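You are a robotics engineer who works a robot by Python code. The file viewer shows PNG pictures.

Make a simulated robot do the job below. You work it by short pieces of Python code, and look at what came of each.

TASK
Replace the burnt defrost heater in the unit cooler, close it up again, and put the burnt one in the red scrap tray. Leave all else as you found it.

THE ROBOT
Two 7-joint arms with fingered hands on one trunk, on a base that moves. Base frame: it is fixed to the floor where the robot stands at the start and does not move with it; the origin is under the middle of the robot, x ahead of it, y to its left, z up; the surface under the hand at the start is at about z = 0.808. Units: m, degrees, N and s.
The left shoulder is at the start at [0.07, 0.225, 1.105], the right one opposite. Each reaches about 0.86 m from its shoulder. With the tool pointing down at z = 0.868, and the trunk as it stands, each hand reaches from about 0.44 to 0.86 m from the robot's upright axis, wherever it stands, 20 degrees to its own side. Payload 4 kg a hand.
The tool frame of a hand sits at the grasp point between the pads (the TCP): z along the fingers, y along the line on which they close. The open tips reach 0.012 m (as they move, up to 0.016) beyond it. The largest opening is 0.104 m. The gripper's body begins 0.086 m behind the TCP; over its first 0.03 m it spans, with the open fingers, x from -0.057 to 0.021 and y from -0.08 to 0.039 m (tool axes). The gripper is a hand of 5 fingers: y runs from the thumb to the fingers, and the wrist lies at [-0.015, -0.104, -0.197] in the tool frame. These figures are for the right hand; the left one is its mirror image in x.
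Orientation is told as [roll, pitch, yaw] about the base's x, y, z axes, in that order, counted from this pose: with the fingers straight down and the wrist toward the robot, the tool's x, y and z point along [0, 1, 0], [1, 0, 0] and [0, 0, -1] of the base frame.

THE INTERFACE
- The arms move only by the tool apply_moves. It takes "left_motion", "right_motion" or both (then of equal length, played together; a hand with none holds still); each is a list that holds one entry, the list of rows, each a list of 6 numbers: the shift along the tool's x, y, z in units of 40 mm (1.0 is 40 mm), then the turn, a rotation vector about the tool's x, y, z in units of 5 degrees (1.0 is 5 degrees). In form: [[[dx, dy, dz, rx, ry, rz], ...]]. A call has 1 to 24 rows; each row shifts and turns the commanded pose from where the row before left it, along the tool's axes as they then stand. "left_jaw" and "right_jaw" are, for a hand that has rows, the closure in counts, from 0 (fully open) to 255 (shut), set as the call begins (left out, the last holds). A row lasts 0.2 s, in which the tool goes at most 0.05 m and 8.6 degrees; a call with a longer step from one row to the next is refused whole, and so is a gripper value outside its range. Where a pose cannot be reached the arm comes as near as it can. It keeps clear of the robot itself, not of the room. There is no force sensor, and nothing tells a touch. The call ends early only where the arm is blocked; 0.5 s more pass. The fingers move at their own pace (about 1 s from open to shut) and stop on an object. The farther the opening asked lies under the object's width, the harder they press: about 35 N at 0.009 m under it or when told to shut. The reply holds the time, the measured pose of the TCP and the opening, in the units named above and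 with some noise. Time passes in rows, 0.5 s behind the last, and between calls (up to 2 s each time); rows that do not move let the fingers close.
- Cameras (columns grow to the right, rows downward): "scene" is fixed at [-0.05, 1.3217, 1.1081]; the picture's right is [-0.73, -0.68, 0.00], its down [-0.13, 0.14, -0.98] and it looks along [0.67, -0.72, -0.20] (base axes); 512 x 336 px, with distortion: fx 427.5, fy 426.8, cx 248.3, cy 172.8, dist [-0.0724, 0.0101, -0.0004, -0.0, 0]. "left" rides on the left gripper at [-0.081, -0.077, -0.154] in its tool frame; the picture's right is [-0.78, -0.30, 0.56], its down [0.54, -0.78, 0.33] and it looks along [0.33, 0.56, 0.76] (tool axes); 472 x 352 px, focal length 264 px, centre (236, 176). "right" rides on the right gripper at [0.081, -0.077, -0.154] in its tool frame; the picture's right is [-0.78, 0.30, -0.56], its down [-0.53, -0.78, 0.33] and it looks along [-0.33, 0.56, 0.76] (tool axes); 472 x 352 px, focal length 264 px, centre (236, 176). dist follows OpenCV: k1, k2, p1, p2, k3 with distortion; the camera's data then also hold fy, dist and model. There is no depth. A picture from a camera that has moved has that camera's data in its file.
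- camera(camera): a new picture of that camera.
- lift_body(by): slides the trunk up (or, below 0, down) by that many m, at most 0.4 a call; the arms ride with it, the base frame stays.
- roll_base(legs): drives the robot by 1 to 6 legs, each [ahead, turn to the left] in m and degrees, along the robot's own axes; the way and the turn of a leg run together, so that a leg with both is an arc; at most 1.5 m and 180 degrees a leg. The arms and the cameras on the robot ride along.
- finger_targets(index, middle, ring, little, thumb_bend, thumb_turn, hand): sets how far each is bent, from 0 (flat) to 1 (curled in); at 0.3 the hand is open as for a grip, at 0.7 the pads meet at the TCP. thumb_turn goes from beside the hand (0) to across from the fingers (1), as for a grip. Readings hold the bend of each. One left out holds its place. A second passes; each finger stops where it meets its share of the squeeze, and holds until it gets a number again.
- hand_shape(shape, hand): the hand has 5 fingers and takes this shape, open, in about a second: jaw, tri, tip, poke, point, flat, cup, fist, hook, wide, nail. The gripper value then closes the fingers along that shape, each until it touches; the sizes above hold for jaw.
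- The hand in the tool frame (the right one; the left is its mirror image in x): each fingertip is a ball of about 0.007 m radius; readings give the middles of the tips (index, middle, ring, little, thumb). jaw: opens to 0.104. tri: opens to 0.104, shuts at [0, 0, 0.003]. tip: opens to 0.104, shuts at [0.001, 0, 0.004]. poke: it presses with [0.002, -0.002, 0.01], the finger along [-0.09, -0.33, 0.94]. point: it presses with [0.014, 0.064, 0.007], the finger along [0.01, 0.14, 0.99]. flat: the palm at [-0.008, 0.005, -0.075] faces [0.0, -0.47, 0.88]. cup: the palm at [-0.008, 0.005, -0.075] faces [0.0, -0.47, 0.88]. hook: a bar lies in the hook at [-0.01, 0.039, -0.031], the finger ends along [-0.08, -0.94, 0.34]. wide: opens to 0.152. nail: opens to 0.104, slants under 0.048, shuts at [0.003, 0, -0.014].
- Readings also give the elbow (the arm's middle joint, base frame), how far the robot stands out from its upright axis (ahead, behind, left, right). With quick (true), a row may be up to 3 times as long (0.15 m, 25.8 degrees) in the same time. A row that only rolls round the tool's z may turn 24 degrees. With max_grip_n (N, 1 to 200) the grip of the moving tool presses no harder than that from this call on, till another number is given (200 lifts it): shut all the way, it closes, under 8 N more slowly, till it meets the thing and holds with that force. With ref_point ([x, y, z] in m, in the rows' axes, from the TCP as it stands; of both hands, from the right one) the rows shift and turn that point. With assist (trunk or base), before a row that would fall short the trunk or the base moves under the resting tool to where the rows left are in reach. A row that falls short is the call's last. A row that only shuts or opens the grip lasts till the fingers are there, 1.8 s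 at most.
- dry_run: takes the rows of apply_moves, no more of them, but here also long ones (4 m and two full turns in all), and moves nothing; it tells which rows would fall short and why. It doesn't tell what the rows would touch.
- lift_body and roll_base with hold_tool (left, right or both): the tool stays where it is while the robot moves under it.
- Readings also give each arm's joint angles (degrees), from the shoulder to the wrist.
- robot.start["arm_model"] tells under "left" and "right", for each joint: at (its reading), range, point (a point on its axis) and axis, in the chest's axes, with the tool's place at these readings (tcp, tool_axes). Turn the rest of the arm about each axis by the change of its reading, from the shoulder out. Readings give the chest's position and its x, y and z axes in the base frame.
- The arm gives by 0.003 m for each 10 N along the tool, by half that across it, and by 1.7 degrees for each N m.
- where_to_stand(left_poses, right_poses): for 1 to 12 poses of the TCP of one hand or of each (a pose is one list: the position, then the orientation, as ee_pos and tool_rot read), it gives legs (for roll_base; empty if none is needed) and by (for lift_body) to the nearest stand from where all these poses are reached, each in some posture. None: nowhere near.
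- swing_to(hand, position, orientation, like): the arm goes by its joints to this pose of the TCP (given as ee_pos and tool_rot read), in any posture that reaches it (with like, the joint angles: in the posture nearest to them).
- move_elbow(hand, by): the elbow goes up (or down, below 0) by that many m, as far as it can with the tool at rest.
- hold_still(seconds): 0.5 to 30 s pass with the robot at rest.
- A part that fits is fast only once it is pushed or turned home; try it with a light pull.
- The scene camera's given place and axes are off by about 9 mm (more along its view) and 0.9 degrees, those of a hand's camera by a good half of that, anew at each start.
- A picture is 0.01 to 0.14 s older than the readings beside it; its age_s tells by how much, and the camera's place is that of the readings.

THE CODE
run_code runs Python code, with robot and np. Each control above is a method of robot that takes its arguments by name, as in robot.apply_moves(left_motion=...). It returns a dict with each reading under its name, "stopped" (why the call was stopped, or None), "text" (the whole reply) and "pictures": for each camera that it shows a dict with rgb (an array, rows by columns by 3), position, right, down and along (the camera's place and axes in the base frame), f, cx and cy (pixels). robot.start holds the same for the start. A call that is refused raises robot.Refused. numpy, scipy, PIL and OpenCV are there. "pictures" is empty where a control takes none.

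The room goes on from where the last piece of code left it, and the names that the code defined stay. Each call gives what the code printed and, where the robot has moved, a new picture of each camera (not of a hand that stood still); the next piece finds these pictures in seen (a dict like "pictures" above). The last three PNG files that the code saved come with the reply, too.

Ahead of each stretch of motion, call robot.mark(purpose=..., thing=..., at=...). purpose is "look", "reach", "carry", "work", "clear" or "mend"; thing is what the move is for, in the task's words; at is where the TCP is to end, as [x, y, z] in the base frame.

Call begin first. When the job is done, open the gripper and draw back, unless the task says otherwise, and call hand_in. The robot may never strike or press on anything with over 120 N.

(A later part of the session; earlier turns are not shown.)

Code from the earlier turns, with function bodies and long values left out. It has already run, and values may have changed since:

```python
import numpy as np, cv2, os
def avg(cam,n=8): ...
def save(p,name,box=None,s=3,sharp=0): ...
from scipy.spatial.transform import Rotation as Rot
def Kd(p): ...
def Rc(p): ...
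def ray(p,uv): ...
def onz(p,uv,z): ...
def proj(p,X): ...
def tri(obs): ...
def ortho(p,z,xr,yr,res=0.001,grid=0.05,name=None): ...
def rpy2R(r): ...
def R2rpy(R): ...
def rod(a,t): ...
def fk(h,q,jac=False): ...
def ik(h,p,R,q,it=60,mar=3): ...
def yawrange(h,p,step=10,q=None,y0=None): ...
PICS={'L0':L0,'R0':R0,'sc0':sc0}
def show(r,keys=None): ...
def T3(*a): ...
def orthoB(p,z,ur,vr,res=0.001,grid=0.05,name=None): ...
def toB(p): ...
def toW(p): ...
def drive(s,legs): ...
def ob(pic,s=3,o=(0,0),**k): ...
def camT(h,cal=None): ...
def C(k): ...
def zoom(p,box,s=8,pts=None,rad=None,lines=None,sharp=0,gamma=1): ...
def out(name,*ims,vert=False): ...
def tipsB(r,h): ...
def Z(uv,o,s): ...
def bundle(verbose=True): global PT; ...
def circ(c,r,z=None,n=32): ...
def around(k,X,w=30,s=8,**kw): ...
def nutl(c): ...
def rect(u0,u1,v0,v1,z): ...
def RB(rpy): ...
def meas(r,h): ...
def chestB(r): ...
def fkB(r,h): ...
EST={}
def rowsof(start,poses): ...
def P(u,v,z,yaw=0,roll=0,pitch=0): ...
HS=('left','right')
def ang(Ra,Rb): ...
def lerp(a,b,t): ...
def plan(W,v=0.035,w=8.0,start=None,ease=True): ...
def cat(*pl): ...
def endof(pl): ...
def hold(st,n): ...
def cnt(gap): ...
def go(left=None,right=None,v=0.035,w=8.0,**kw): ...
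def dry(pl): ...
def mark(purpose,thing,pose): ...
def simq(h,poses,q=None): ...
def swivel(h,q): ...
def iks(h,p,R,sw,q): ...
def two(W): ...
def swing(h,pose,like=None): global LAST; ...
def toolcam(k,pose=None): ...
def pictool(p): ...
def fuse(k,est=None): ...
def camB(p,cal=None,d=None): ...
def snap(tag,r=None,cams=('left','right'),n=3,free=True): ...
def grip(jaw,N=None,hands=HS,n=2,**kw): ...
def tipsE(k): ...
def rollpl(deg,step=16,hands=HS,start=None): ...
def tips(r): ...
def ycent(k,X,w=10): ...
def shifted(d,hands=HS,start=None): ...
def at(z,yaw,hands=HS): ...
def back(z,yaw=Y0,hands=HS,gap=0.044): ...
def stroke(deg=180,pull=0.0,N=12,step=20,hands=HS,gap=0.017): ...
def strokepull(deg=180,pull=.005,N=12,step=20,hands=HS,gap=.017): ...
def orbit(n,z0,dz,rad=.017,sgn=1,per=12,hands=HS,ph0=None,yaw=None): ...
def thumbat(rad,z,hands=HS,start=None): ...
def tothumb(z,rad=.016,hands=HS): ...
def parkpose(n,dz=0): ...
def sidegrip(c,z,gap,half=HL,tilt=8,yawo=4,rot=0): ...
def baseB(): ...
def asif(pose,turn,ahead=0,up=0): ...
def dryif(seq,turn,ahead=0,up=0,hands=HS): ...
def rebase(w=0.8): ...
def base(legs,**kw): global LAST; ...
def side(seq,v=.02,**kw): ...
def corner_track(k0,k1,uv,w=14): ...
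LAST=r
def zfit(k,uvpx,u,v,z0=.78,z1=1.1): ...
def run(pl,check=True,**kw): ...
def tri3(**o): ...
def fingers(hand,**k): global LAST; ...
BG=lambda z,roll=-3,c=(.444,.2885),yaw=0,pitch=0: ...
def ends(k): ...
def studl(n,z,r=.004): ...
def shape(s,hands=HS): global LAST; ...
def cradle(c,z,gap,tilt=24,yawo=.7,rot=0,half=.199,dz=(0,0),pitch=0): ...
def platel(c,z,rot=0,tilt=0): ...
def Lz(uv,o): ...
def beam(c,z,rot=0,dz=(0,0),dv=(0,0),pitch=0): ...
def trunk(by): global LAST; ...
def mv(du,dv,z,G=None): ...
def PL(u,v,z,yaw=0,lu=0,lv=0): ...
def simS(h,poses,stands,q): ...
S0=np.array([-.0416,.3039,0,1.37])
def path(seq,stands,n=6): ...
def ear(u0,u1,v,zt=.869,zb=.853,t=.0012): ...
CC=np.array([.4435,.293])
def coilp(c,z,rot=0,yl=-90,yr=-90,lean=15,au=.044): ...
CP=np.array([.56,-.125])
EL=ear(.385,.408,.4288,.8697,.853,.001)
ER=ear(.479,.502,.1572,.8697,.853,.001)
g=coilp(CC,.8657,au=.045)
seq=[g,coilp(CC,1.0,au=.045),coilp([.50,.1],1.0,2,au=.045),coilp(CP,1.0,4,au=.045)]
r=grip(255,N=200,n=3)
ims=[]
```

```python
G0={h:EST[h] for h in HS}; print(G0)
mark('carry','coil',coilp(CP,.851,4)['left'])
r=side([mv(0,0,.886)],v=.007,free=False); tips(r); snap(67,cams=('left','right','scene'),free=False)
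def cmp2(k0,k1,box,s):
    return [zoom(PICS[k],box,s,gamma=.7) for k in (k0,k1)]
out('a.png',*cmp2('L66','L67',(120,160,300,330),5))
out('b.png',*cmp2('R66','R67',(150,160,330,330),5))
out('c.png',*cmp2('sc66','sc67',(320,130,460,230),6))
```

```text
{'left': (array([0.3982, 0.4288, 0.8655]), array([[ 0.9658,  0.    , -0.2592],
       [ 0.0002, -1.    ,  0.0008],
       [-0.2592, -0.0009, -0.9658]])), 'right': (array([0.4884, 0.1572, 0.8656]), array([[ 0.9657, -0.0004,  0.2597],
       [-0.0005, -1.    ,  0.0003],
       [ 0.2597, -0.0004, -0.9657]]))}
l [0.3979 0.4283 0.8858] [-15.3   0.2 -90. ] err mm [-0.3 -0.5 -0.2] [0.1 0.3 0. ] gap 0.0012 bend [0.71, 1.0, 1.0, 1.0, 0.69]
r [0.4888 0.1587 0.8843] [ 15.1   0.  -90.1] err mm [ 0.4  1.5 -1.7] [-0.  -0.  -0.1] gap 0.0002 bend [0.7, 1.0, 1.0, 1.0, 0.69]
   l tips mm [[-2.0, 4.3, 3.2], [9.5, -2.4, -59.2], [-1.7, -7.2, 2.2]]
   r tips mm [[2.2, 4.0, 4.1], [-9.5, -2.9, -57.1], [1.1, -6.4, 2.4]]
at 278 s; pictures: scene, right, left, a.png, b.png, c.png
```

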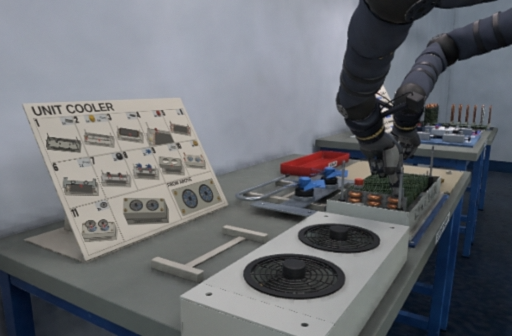

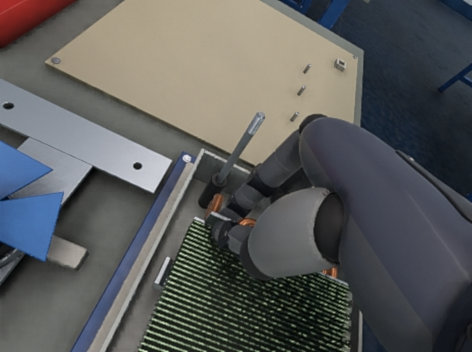

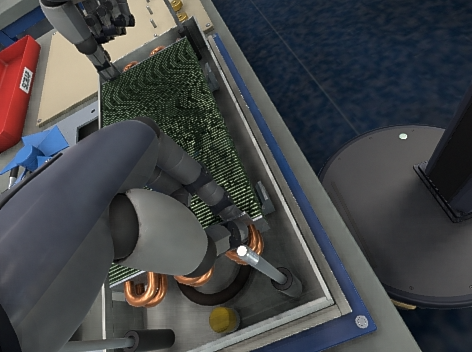

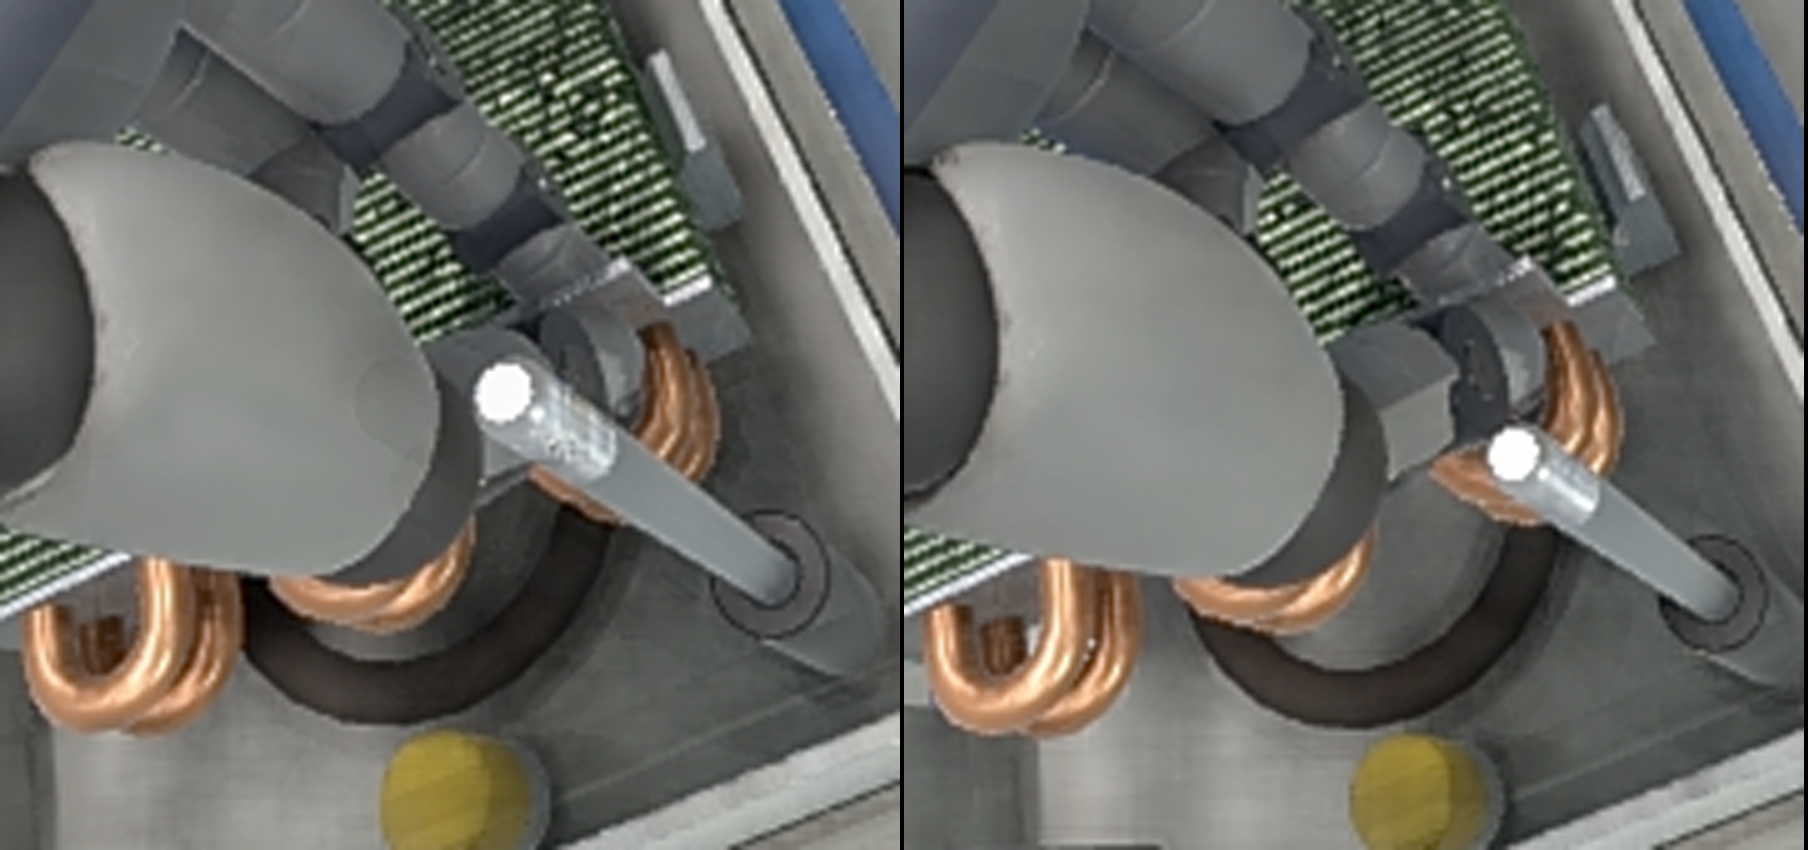

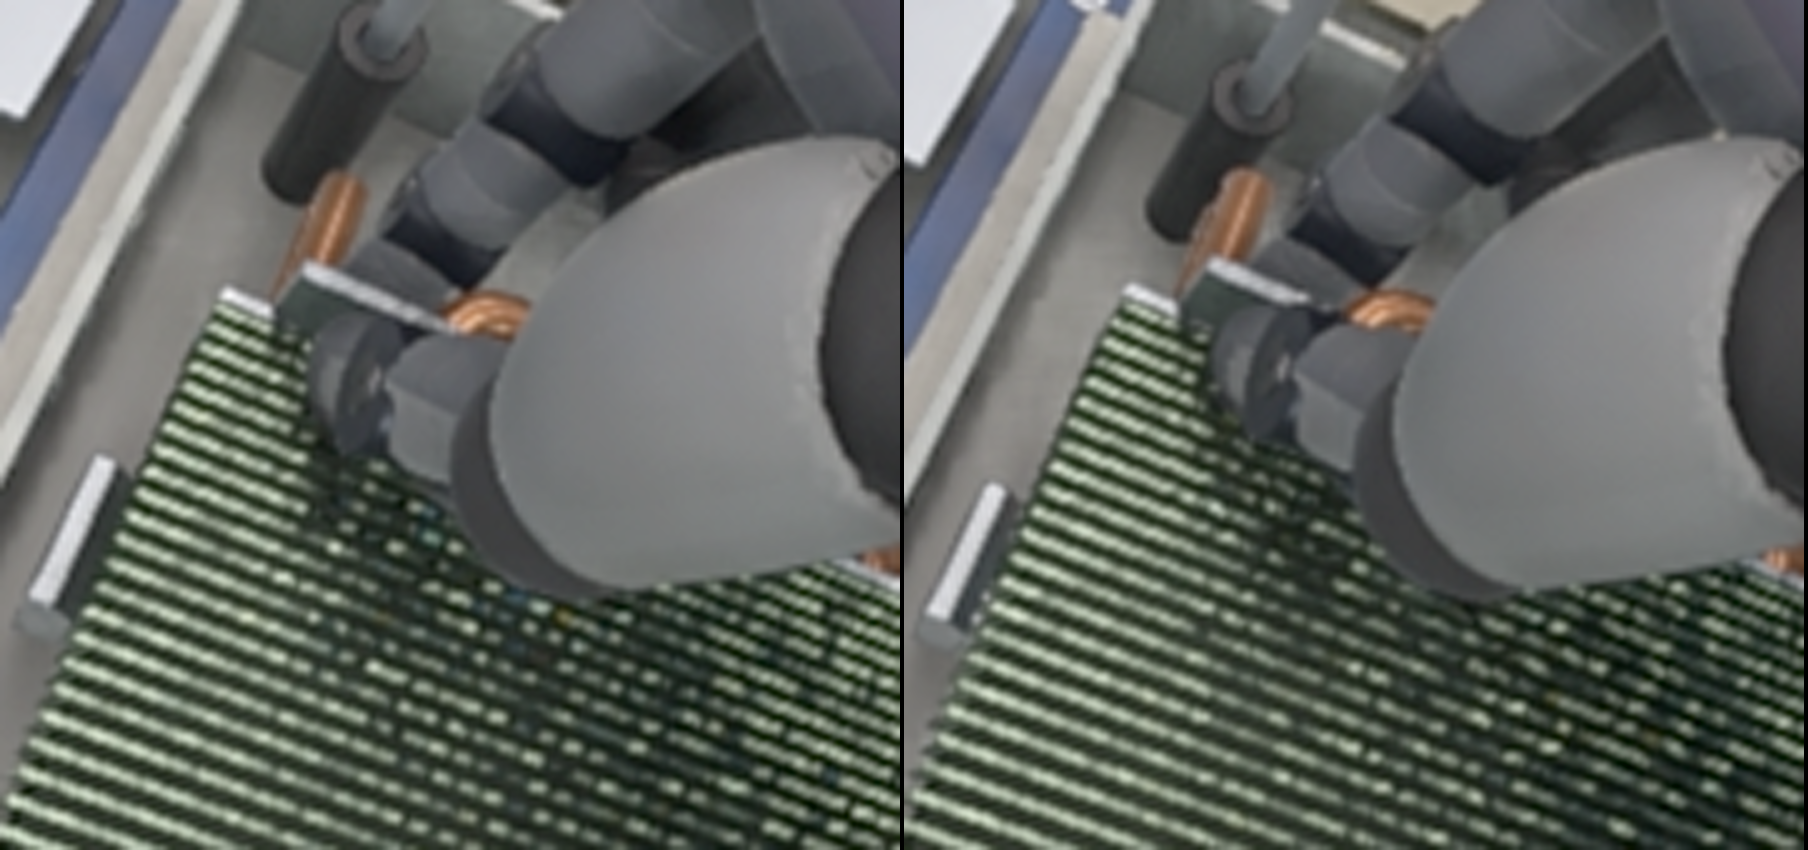

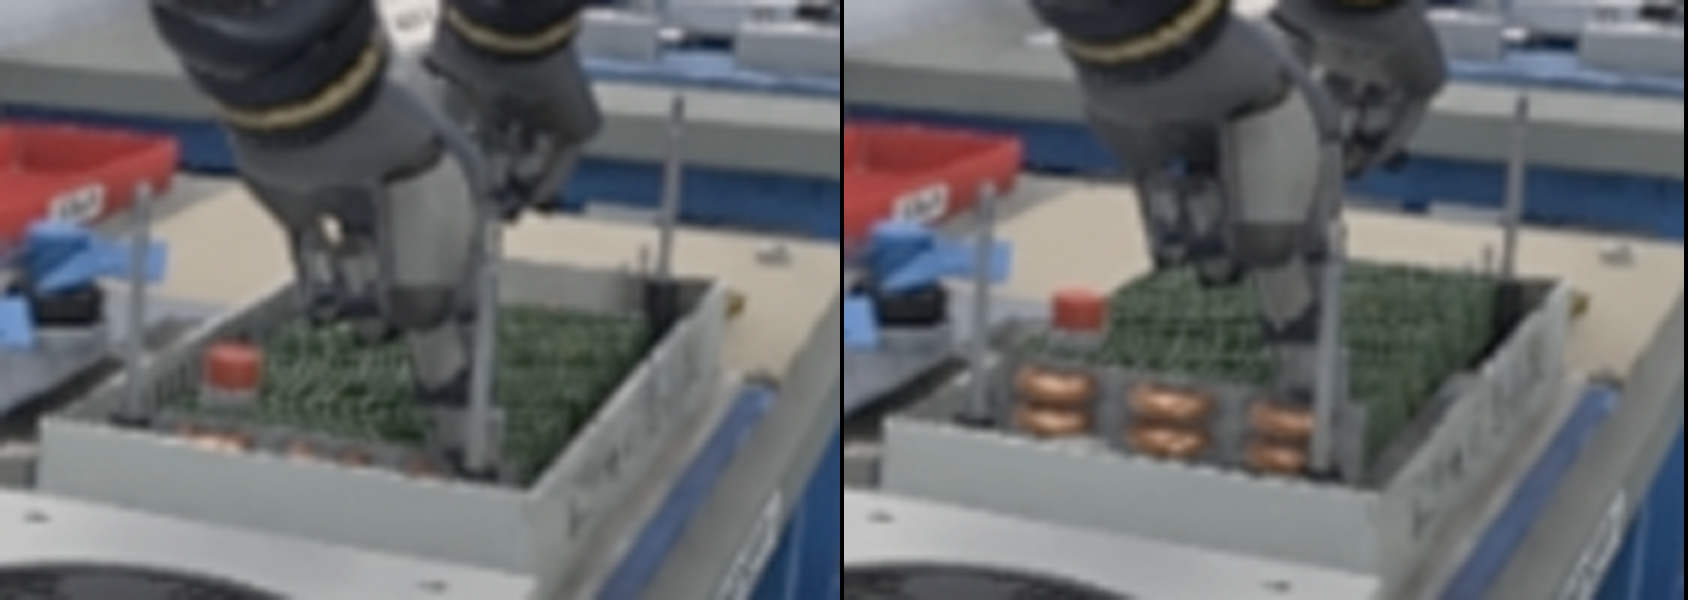

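```python
r=side([mv(0,0,1.0)],v=.02,free=False); tips(r); show(r); snap(68,cams=('left','right','scene'),free=False)
def boxl(c,z0,z1,rot=0,hu=.066,hv=.1368):
    Rz=Rot.from_euler('z',rot,degrees=True).as_matrix(); T=lambda X:np.array(X,float)@Rz.T+np.r_[c,0]
    q=[[-hu,-hv],[hu,-hv],[hu,hv],[-hu,hv],[-hu,-hv]]
    return [T([[a,b,z] for a,b in q]) for z in (z0,z1)]+[T([[a,b,z0],[a,b,z1]]) for a,b in q[:4]]
dz=1.0-.8655
out('a.png',*cmp2('L66','L68',(120,160,300,330),5))
out('c.png',zoom(C('sc68'),(320,90,460,220),6,gamma=.7),zoom(C('sc68'),(320,90,460,220),6,gamma=.7,lines=boxl(CC,.823+dz,.853+dz)))
```

```text
l [0.3999 0.4288 1.0004] [-15.3   0.2 -89.9] err mm [1.7 0.  0.4] [0.1 0.3 0.1] gap 0.0008 bend [0.71, 1.0, 1.0, 1.0, 0.69]
r [0.4899 0.1579 0.9997] [ 15.2   0.  -90.1] err mm [ 1.5  0.7 -0.3] [-0.  -0.1 -0.1] gap 0.0002 bend [0.7, 1.0, 1.0, 1.0, 0.7]
   l tips mm [[-2.0, 4.3, 3.2], [9.5, -2.4, -59.2], [0.1, -5.9, 1.8]]
   r tips mm [[2.5, 4.8, 3.0], [-9.5, -2.9, -57.1], [1.1, -6.4, 2.4]]
stopped: None t 280.1
left [0.3116 0.4967 1.0004] [-15.3, 0.2, -79.0] gap 0.0008 bend [0.71, 1.0, 1.0, 1.0, 0.69, 1.0] q [80.6, 63.9, -101.4, 120.9, 111.2, -51.0, -37.4]
right [0.4512 0.2477 0.9997] [15.2, 0.0, -79.2] gap 0.0002 bend [0.7, 1.0, 1.0, 1.0, 0.7, 1.0] q [96.3, 13.0, -118.0, 110.4, -104.5, 101.1, 8.7]
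base [-0.0162, 0.3025, 5.9] chest [-0.0133, 0.304, 1.3004]
at 280 s; pictures: scene, right, left, a.png, c.png
```

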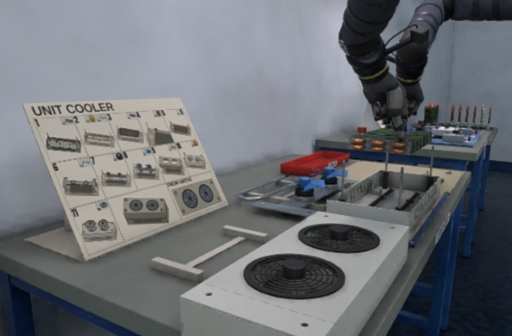

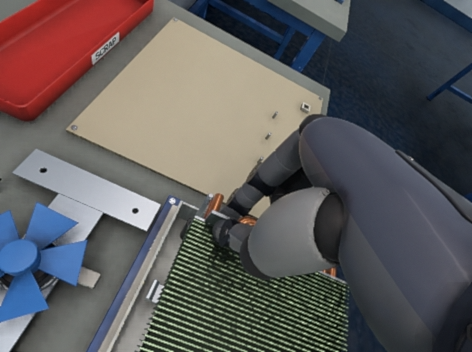

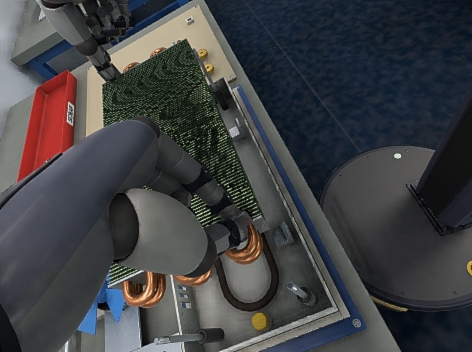

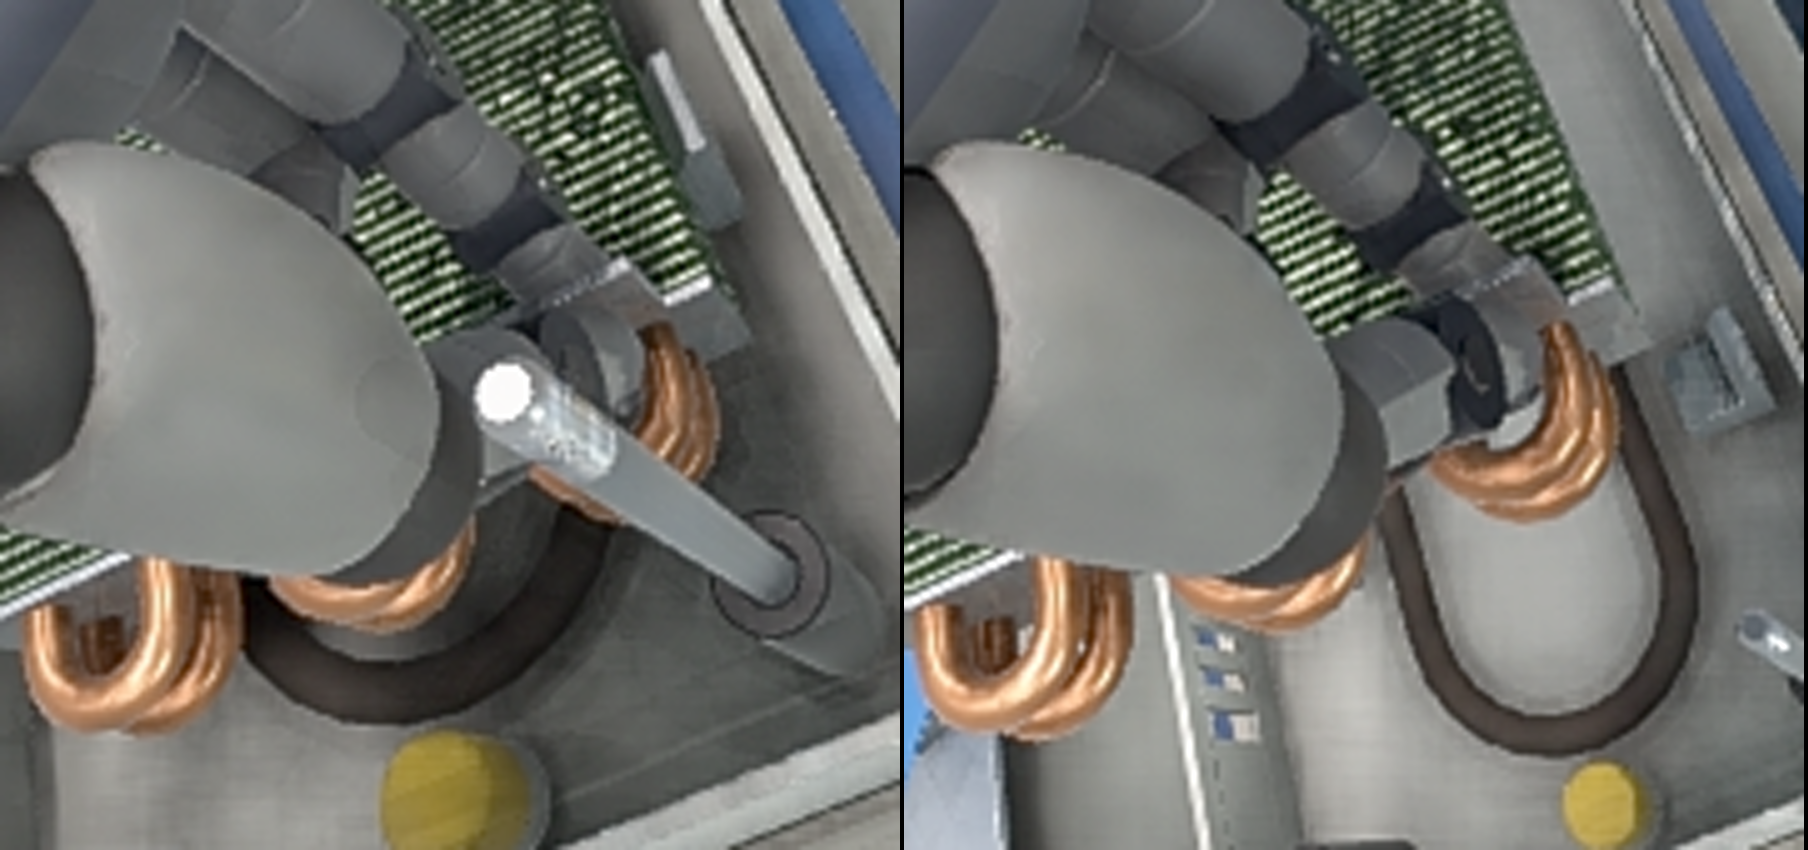

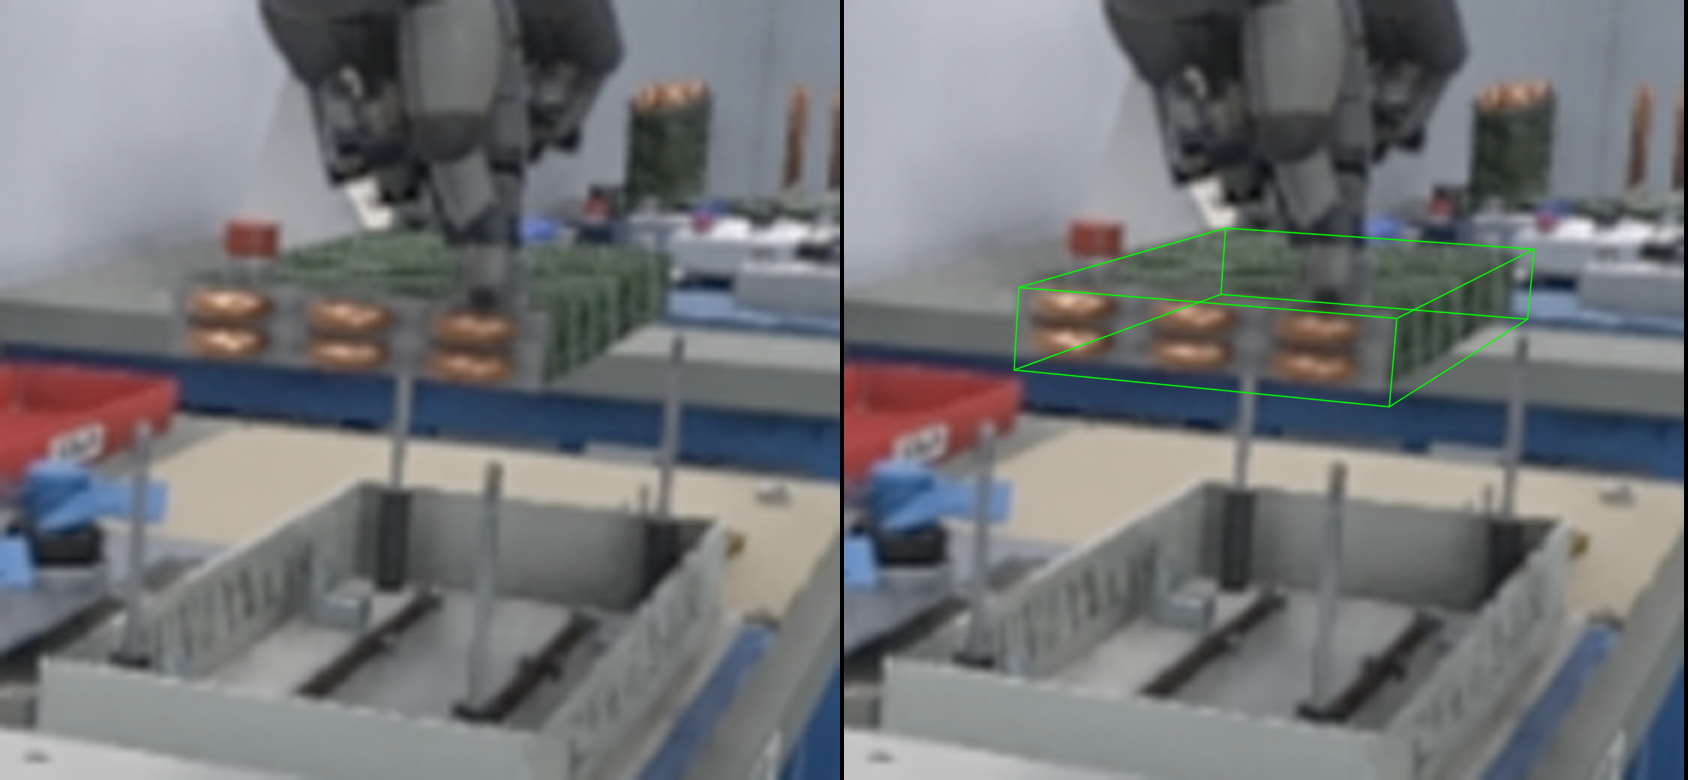

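```python
def rig(c,z,rot=0,G=None,c0=None):
    G=G or G0; c0=CC if c0 is None else c0; z0=np.mean([G[h][0][2] for h in G]); Rz=Rot.from_euler('z',rot,degrees=True).as_matrix()
    return {h:(np.r_[c,z]+Rz@(G[h][0]-np.r_[c0,z0]),Rz@G[h][1]) for h in G}
GC=dict(G0)
r=side([rig(CP,1.0,4)],v=.03,free=False); tips(r); show(r)
r=trunk(-.143); rebase(.5); snap(69,cams=('left','right','scene'),free=False)
dz=np.mean([EST[h][0][2] for h in HS])-.8655; print(dz)
out('a.png',*cmp2('L66','L69',(120,160,300,330),5))
out('c.png',zoom(C('sc69'),(330,120,480,200),6,gamma=.7),zoom(C('sc69'),(330,120,480,200),6,gamma=.7,lines=boxl(CP,.828+dz,.8545+dz,4)))
```

```text
l [0.5057 0.0068 0.9977] [-15.2   0.1 -86.1] err mm [ 0.4 -0.5 -2.3] [ 0.   0.2 -0.1] gap 0.0012 bend [0.71, 1.0, 1.0, 1.0, 0.69]
r [ 0.6156 -0.2568  0.9988] [ 14.9  -0.  -85.6] err mm [ 1.4  0.5 -1.2] [-0.   0.1  0.4] gap 0.0002 bend [0.7, 1.0, 1.0, 1.0, 0.7]
   l tips mm [[-2.0, 4.3, 3.2], [9.5, -2.4, -59.2], [0.1, -5.9, 1.8]]
   r tips mm [[2.4, 3.6, 4.5], [-9.5, -2.9, -57.1], [1.1, -6.4, 2.4]]
stopped: None t 283.8
left [0.4953 0.1023 0.9977] [-15.2, 0.1, -75.2] gap 0.0012 bend [0.71, 1.0, 1.0, 1.0, 0.69, 1.0] q [76.1, -14.5, -90.7, 47.5, 107.0, -53.6, -24.7]
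right [ 0.6531 -0.1358  0.9988] [14.9, 0.0, -74.7] gap 0.0002 bend [0.7, 1.0, 1.0, 1.0, 0.7, 1.0] q [95.5, 57.1, -120.1, 79.8, -125.4, 66.5, -55.6]
base [-0.0162, 0.3025, 5.9] chest [-0.0131, 0.3033, 1.3034]
l [0.5043 0.0067 0.8539] err [-1.1 -0.6 -3.1]
r [ 0.6164 -0.2574  0.8566] err [ 2.2 -0.1 -0.4]
chest 1.3034 -> 1.1606 None
-0.009375000000000133
at 286 s; pictures: scene, right, left, a.png, c.png
```

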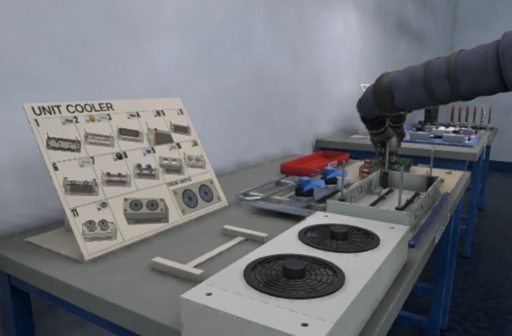

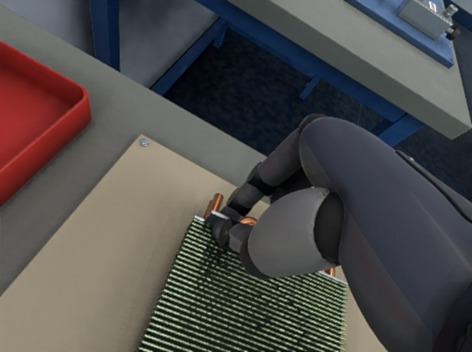

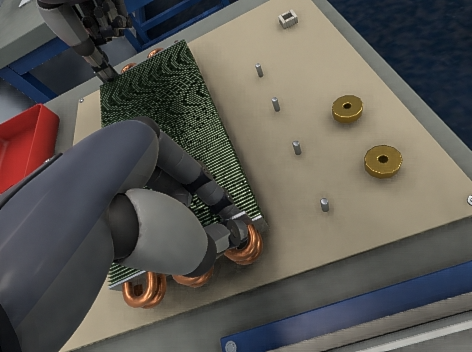

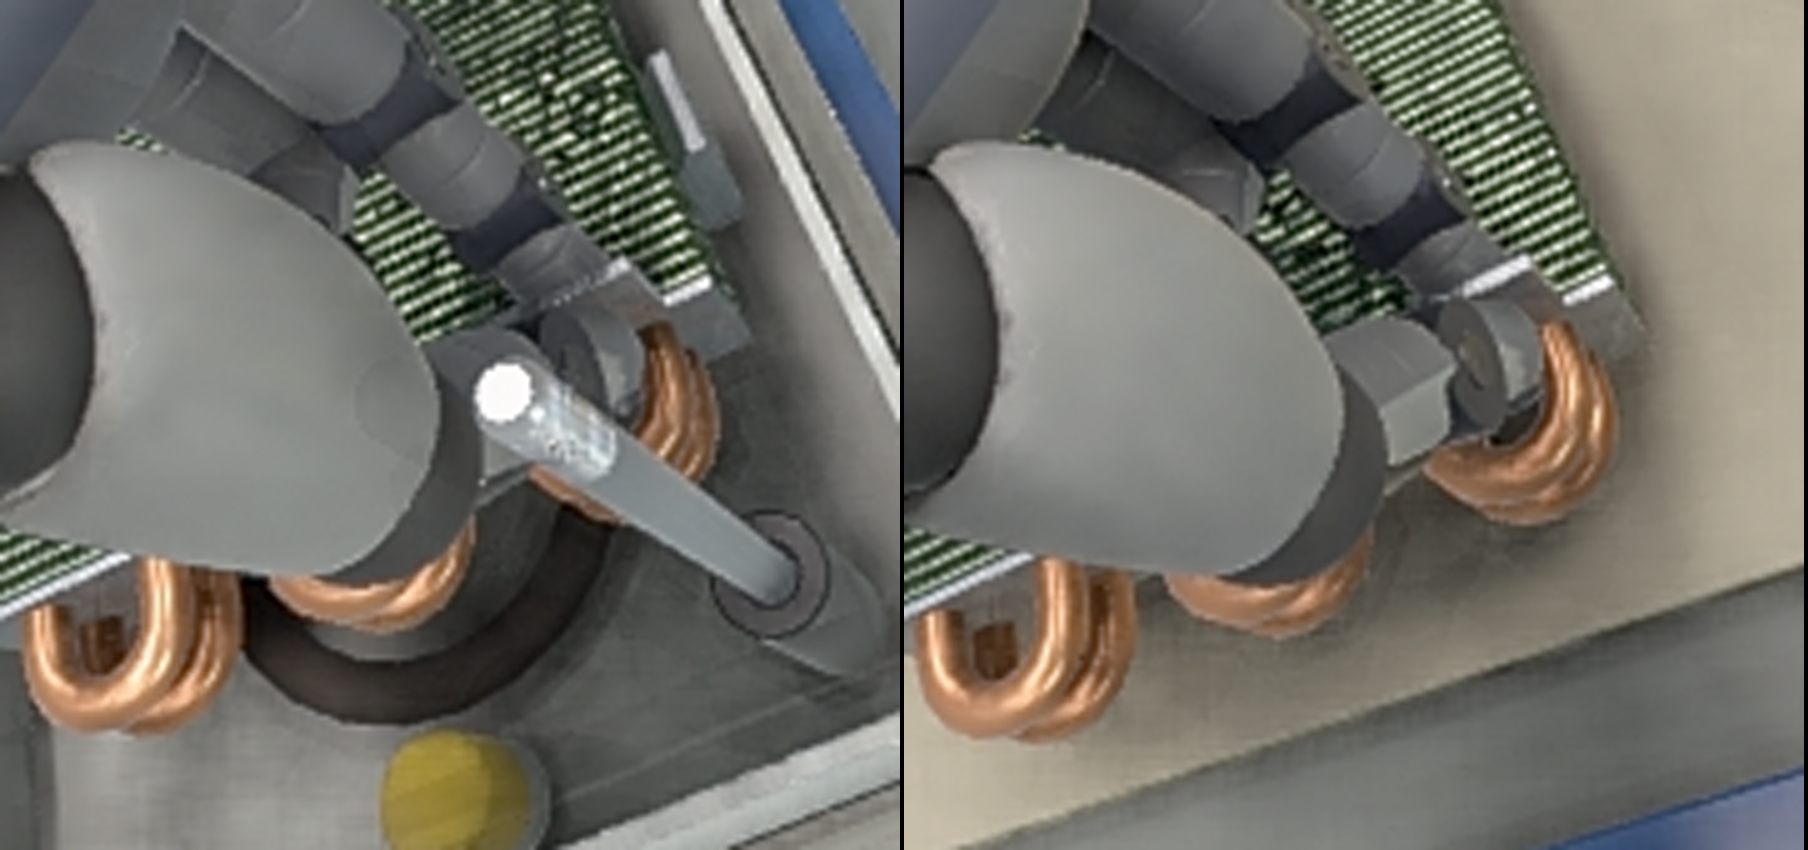

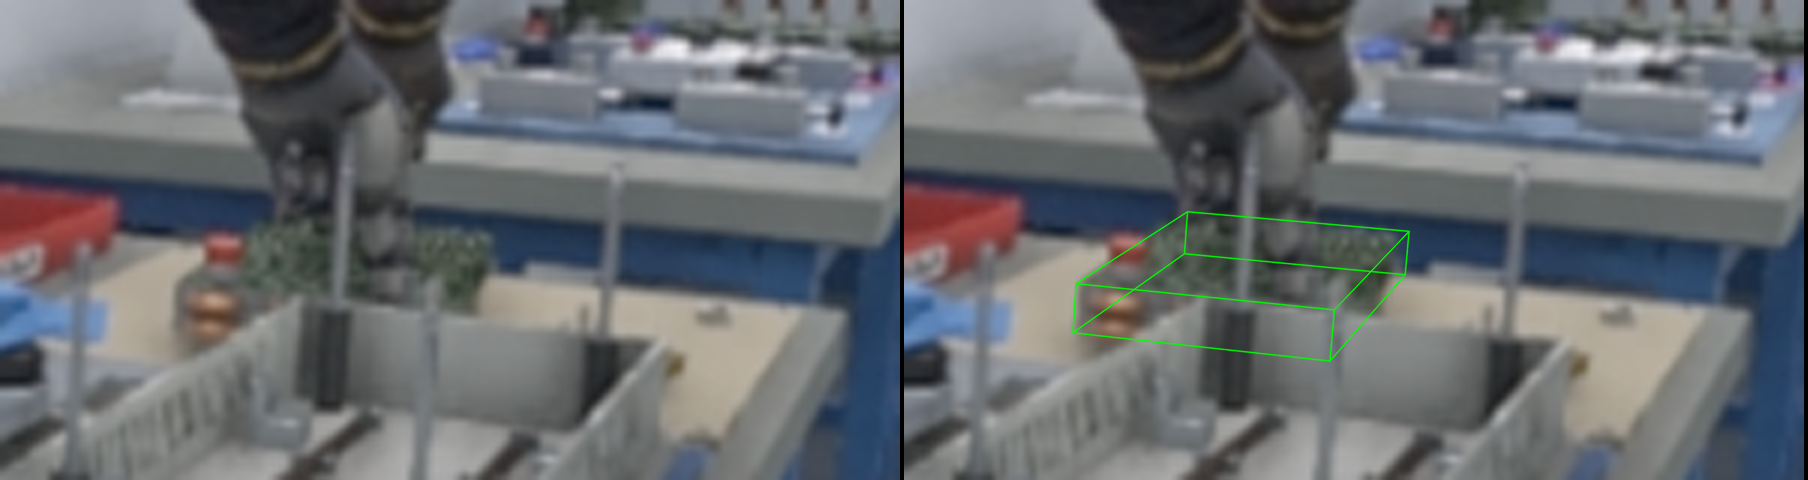

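```python
G0={h:EST[h] for h in HS}
r=side([{h:(np.r_[G0[h][0][:2],.8435],G0[h][1]) for h in HS}],v=.005,free=False); tips(r); snap(70,free=False)
out('a.png',*cmp2('L69','L70',(120,160,300,330),5))
out('b.png',*cmp2('R69','R70',(150,160,330,330),5))
```

```text
l [0.5056 0.0064 0.8457] [-15.2   0.  -86. ] err mm [ 0.8 -0.6  2.2] [-0.1  0.1  0. ] gap 0.0011 bend [0.71, 1.0, 1.0, 1.0, 0.69]
r [ 0.6175 -0.2558  0.8469] [ 15.1  -0.1 -85.7] err mm [2.1 1.6 3.4] [-0.1 -0.1  0.1] gap 0.0002 bend [0.7, 1.0, 1.0, 1.0, 0.7]
   l tips mm [[-2.0, 4.3, 3.2], [9.5, -2.4, -59.2], [0.1, -5.9, 1.8]]
   r tips mm [[2.4, 3.6, 4.5], [-9.5, -2.9, -57.1], [1.1, -6.4, 2.4]]
at 287 s; pictures: scene, right, left, a.png, b.png
```

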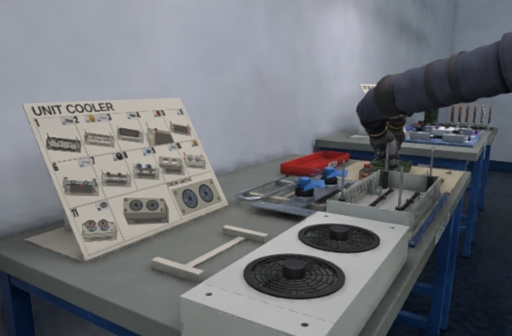

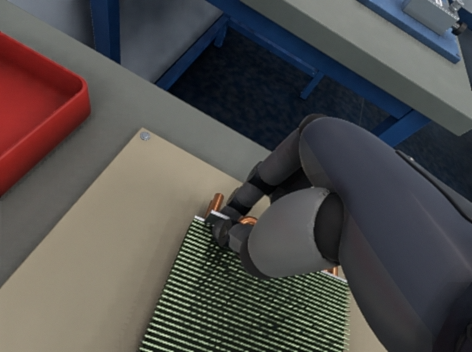

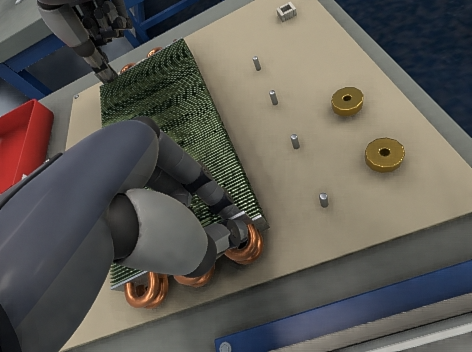

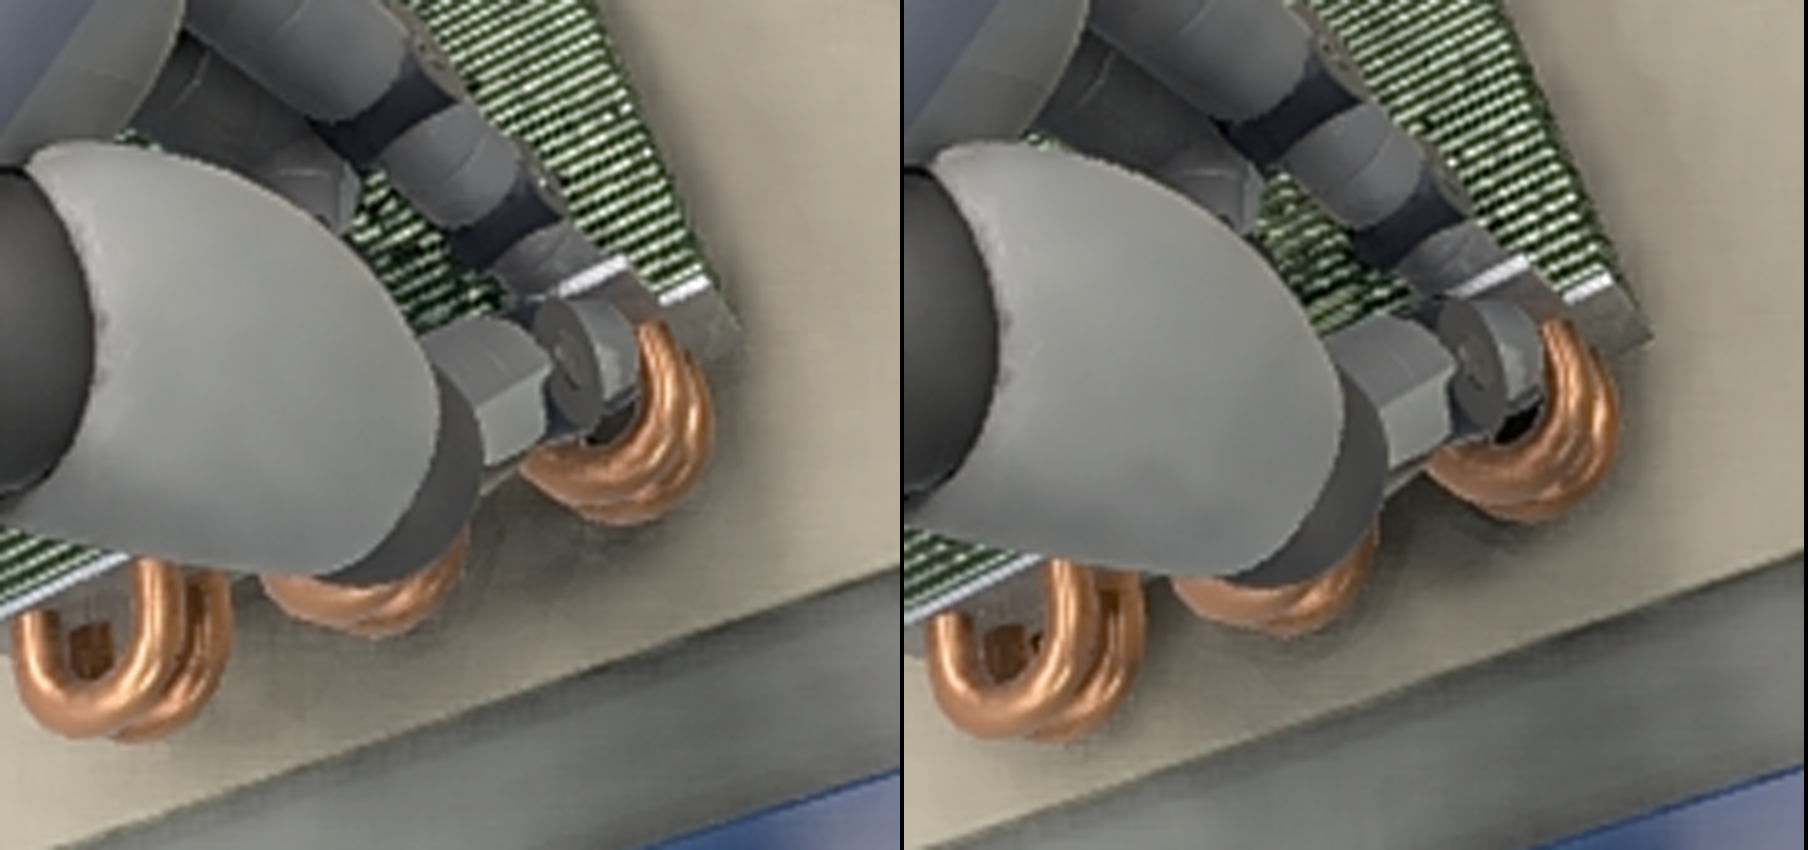

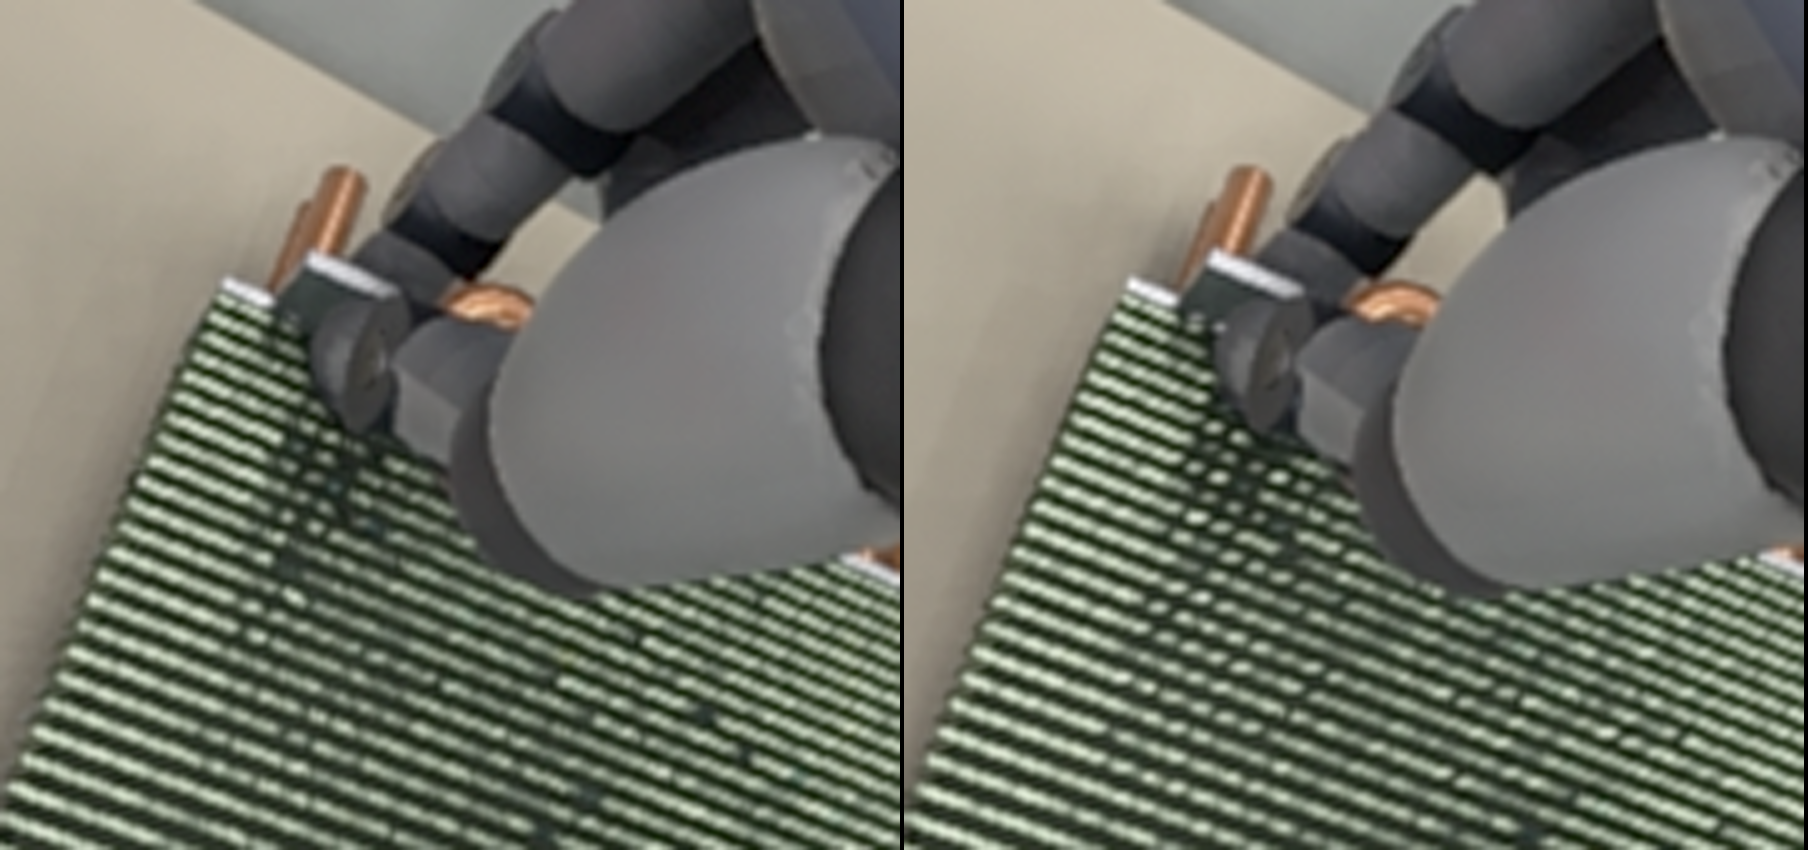

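```python
GCP={h:lerp(meas(LAST,h),(np.r_[EST[h][0][:2],.846],EST[h][1]),.5) for h in HS}; print(GCP)
mark('clear','coil',GCP['right'][0]+[0,0,.04])
r=run(hold({h:(np.r_[EST[h][0][:2],.8462],EST[h][1]) for h in HS},2),jaw=cnt(.03),free=False); tips(r)
r=side([{h:(EST[h][0]+[0,0,.04],EST[h][1]) for h in HS}],v=.02); snap(71,cams=('left','right','scene'))
out('a.png',*[ortho(C(k),.83,(.70,.93),(-.36,.12),res=.0006,grid=.02) for k in ('R63','R68')])
out('b.png',*[ortho(C(k),.83,(.70,.93),(-.36,.12),res=.0006,grid=.02) for k in ('R54','R71')])
out('c.png',*[ortho(C(k),.83,(.70,.93),(-.36,.12),res=.0006,grid=.02) for k in ('L63','sc71')])
```

```text
{'left': (array([0.5052, 0.0067, 0.8458]), array([[ 0.9628,  0.0698, -0.2609],
       [ 0.0676, -0.9976, -0.0172],
       [-0.2615, -0.0011, -0.9652]])), 'right': (array([ 0.6164, -0.2566,  0.8464]), array([[ 0.963 ,  0.074 ,  0.2592],
       [ 0.0717, -0.9973,  0.0185],
       [ 0.2599,  0.0008, -0.9656]]))}
l [0.5047 0.0056 0.8452] [-15.2   0.2 -86.1] err mm [-0.1 -1.4 -1. ] [ 0.1  0.1 -0.1] gap 0.0166 bend [0.67, 1.0, 1.0, 1.0, 0.64]
r [ 0.6164 -0.2561  0.8456] [ 15.    0.1 -85.8] err mm [ 1.   1.3 -0.6] [0.1 0.  0. ] gap 0.017 bend [0.66, 1.0, 1.0, 1.0, 0.64]
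   l tips mm [[-2.2, 11.9, 2.9], [8.9, -2.9, -58.0], [-0.3, -15.5, 2.5]]
   r tips mm [[1.2, 12.2, 3.0], [-9.2, -2.5, -57.1], [0.3, -12.1, 1.2]]
l [0.5035 0.0072 0.887 ] [-15.1   0.2 -86.1] err mm [-1.3  0.2  0.8] [ 0.1 -0.  -0.1] gap 0.0315 bend [0.58, 0.93, 0.95, 0.96, 0.59]
r [ 0.6161 -0.2564  0.8853] [ 14.9   0.1 -85.8] err mm [ 0.8  0.9 -0.9] [0.1 0.1 0. ] gap 0.0302 bend [0.57, 0.93, 0.95, 0.96, 0.58]
at 289 s; pictures: scene, right, left, a.png, b.png, c.png
```

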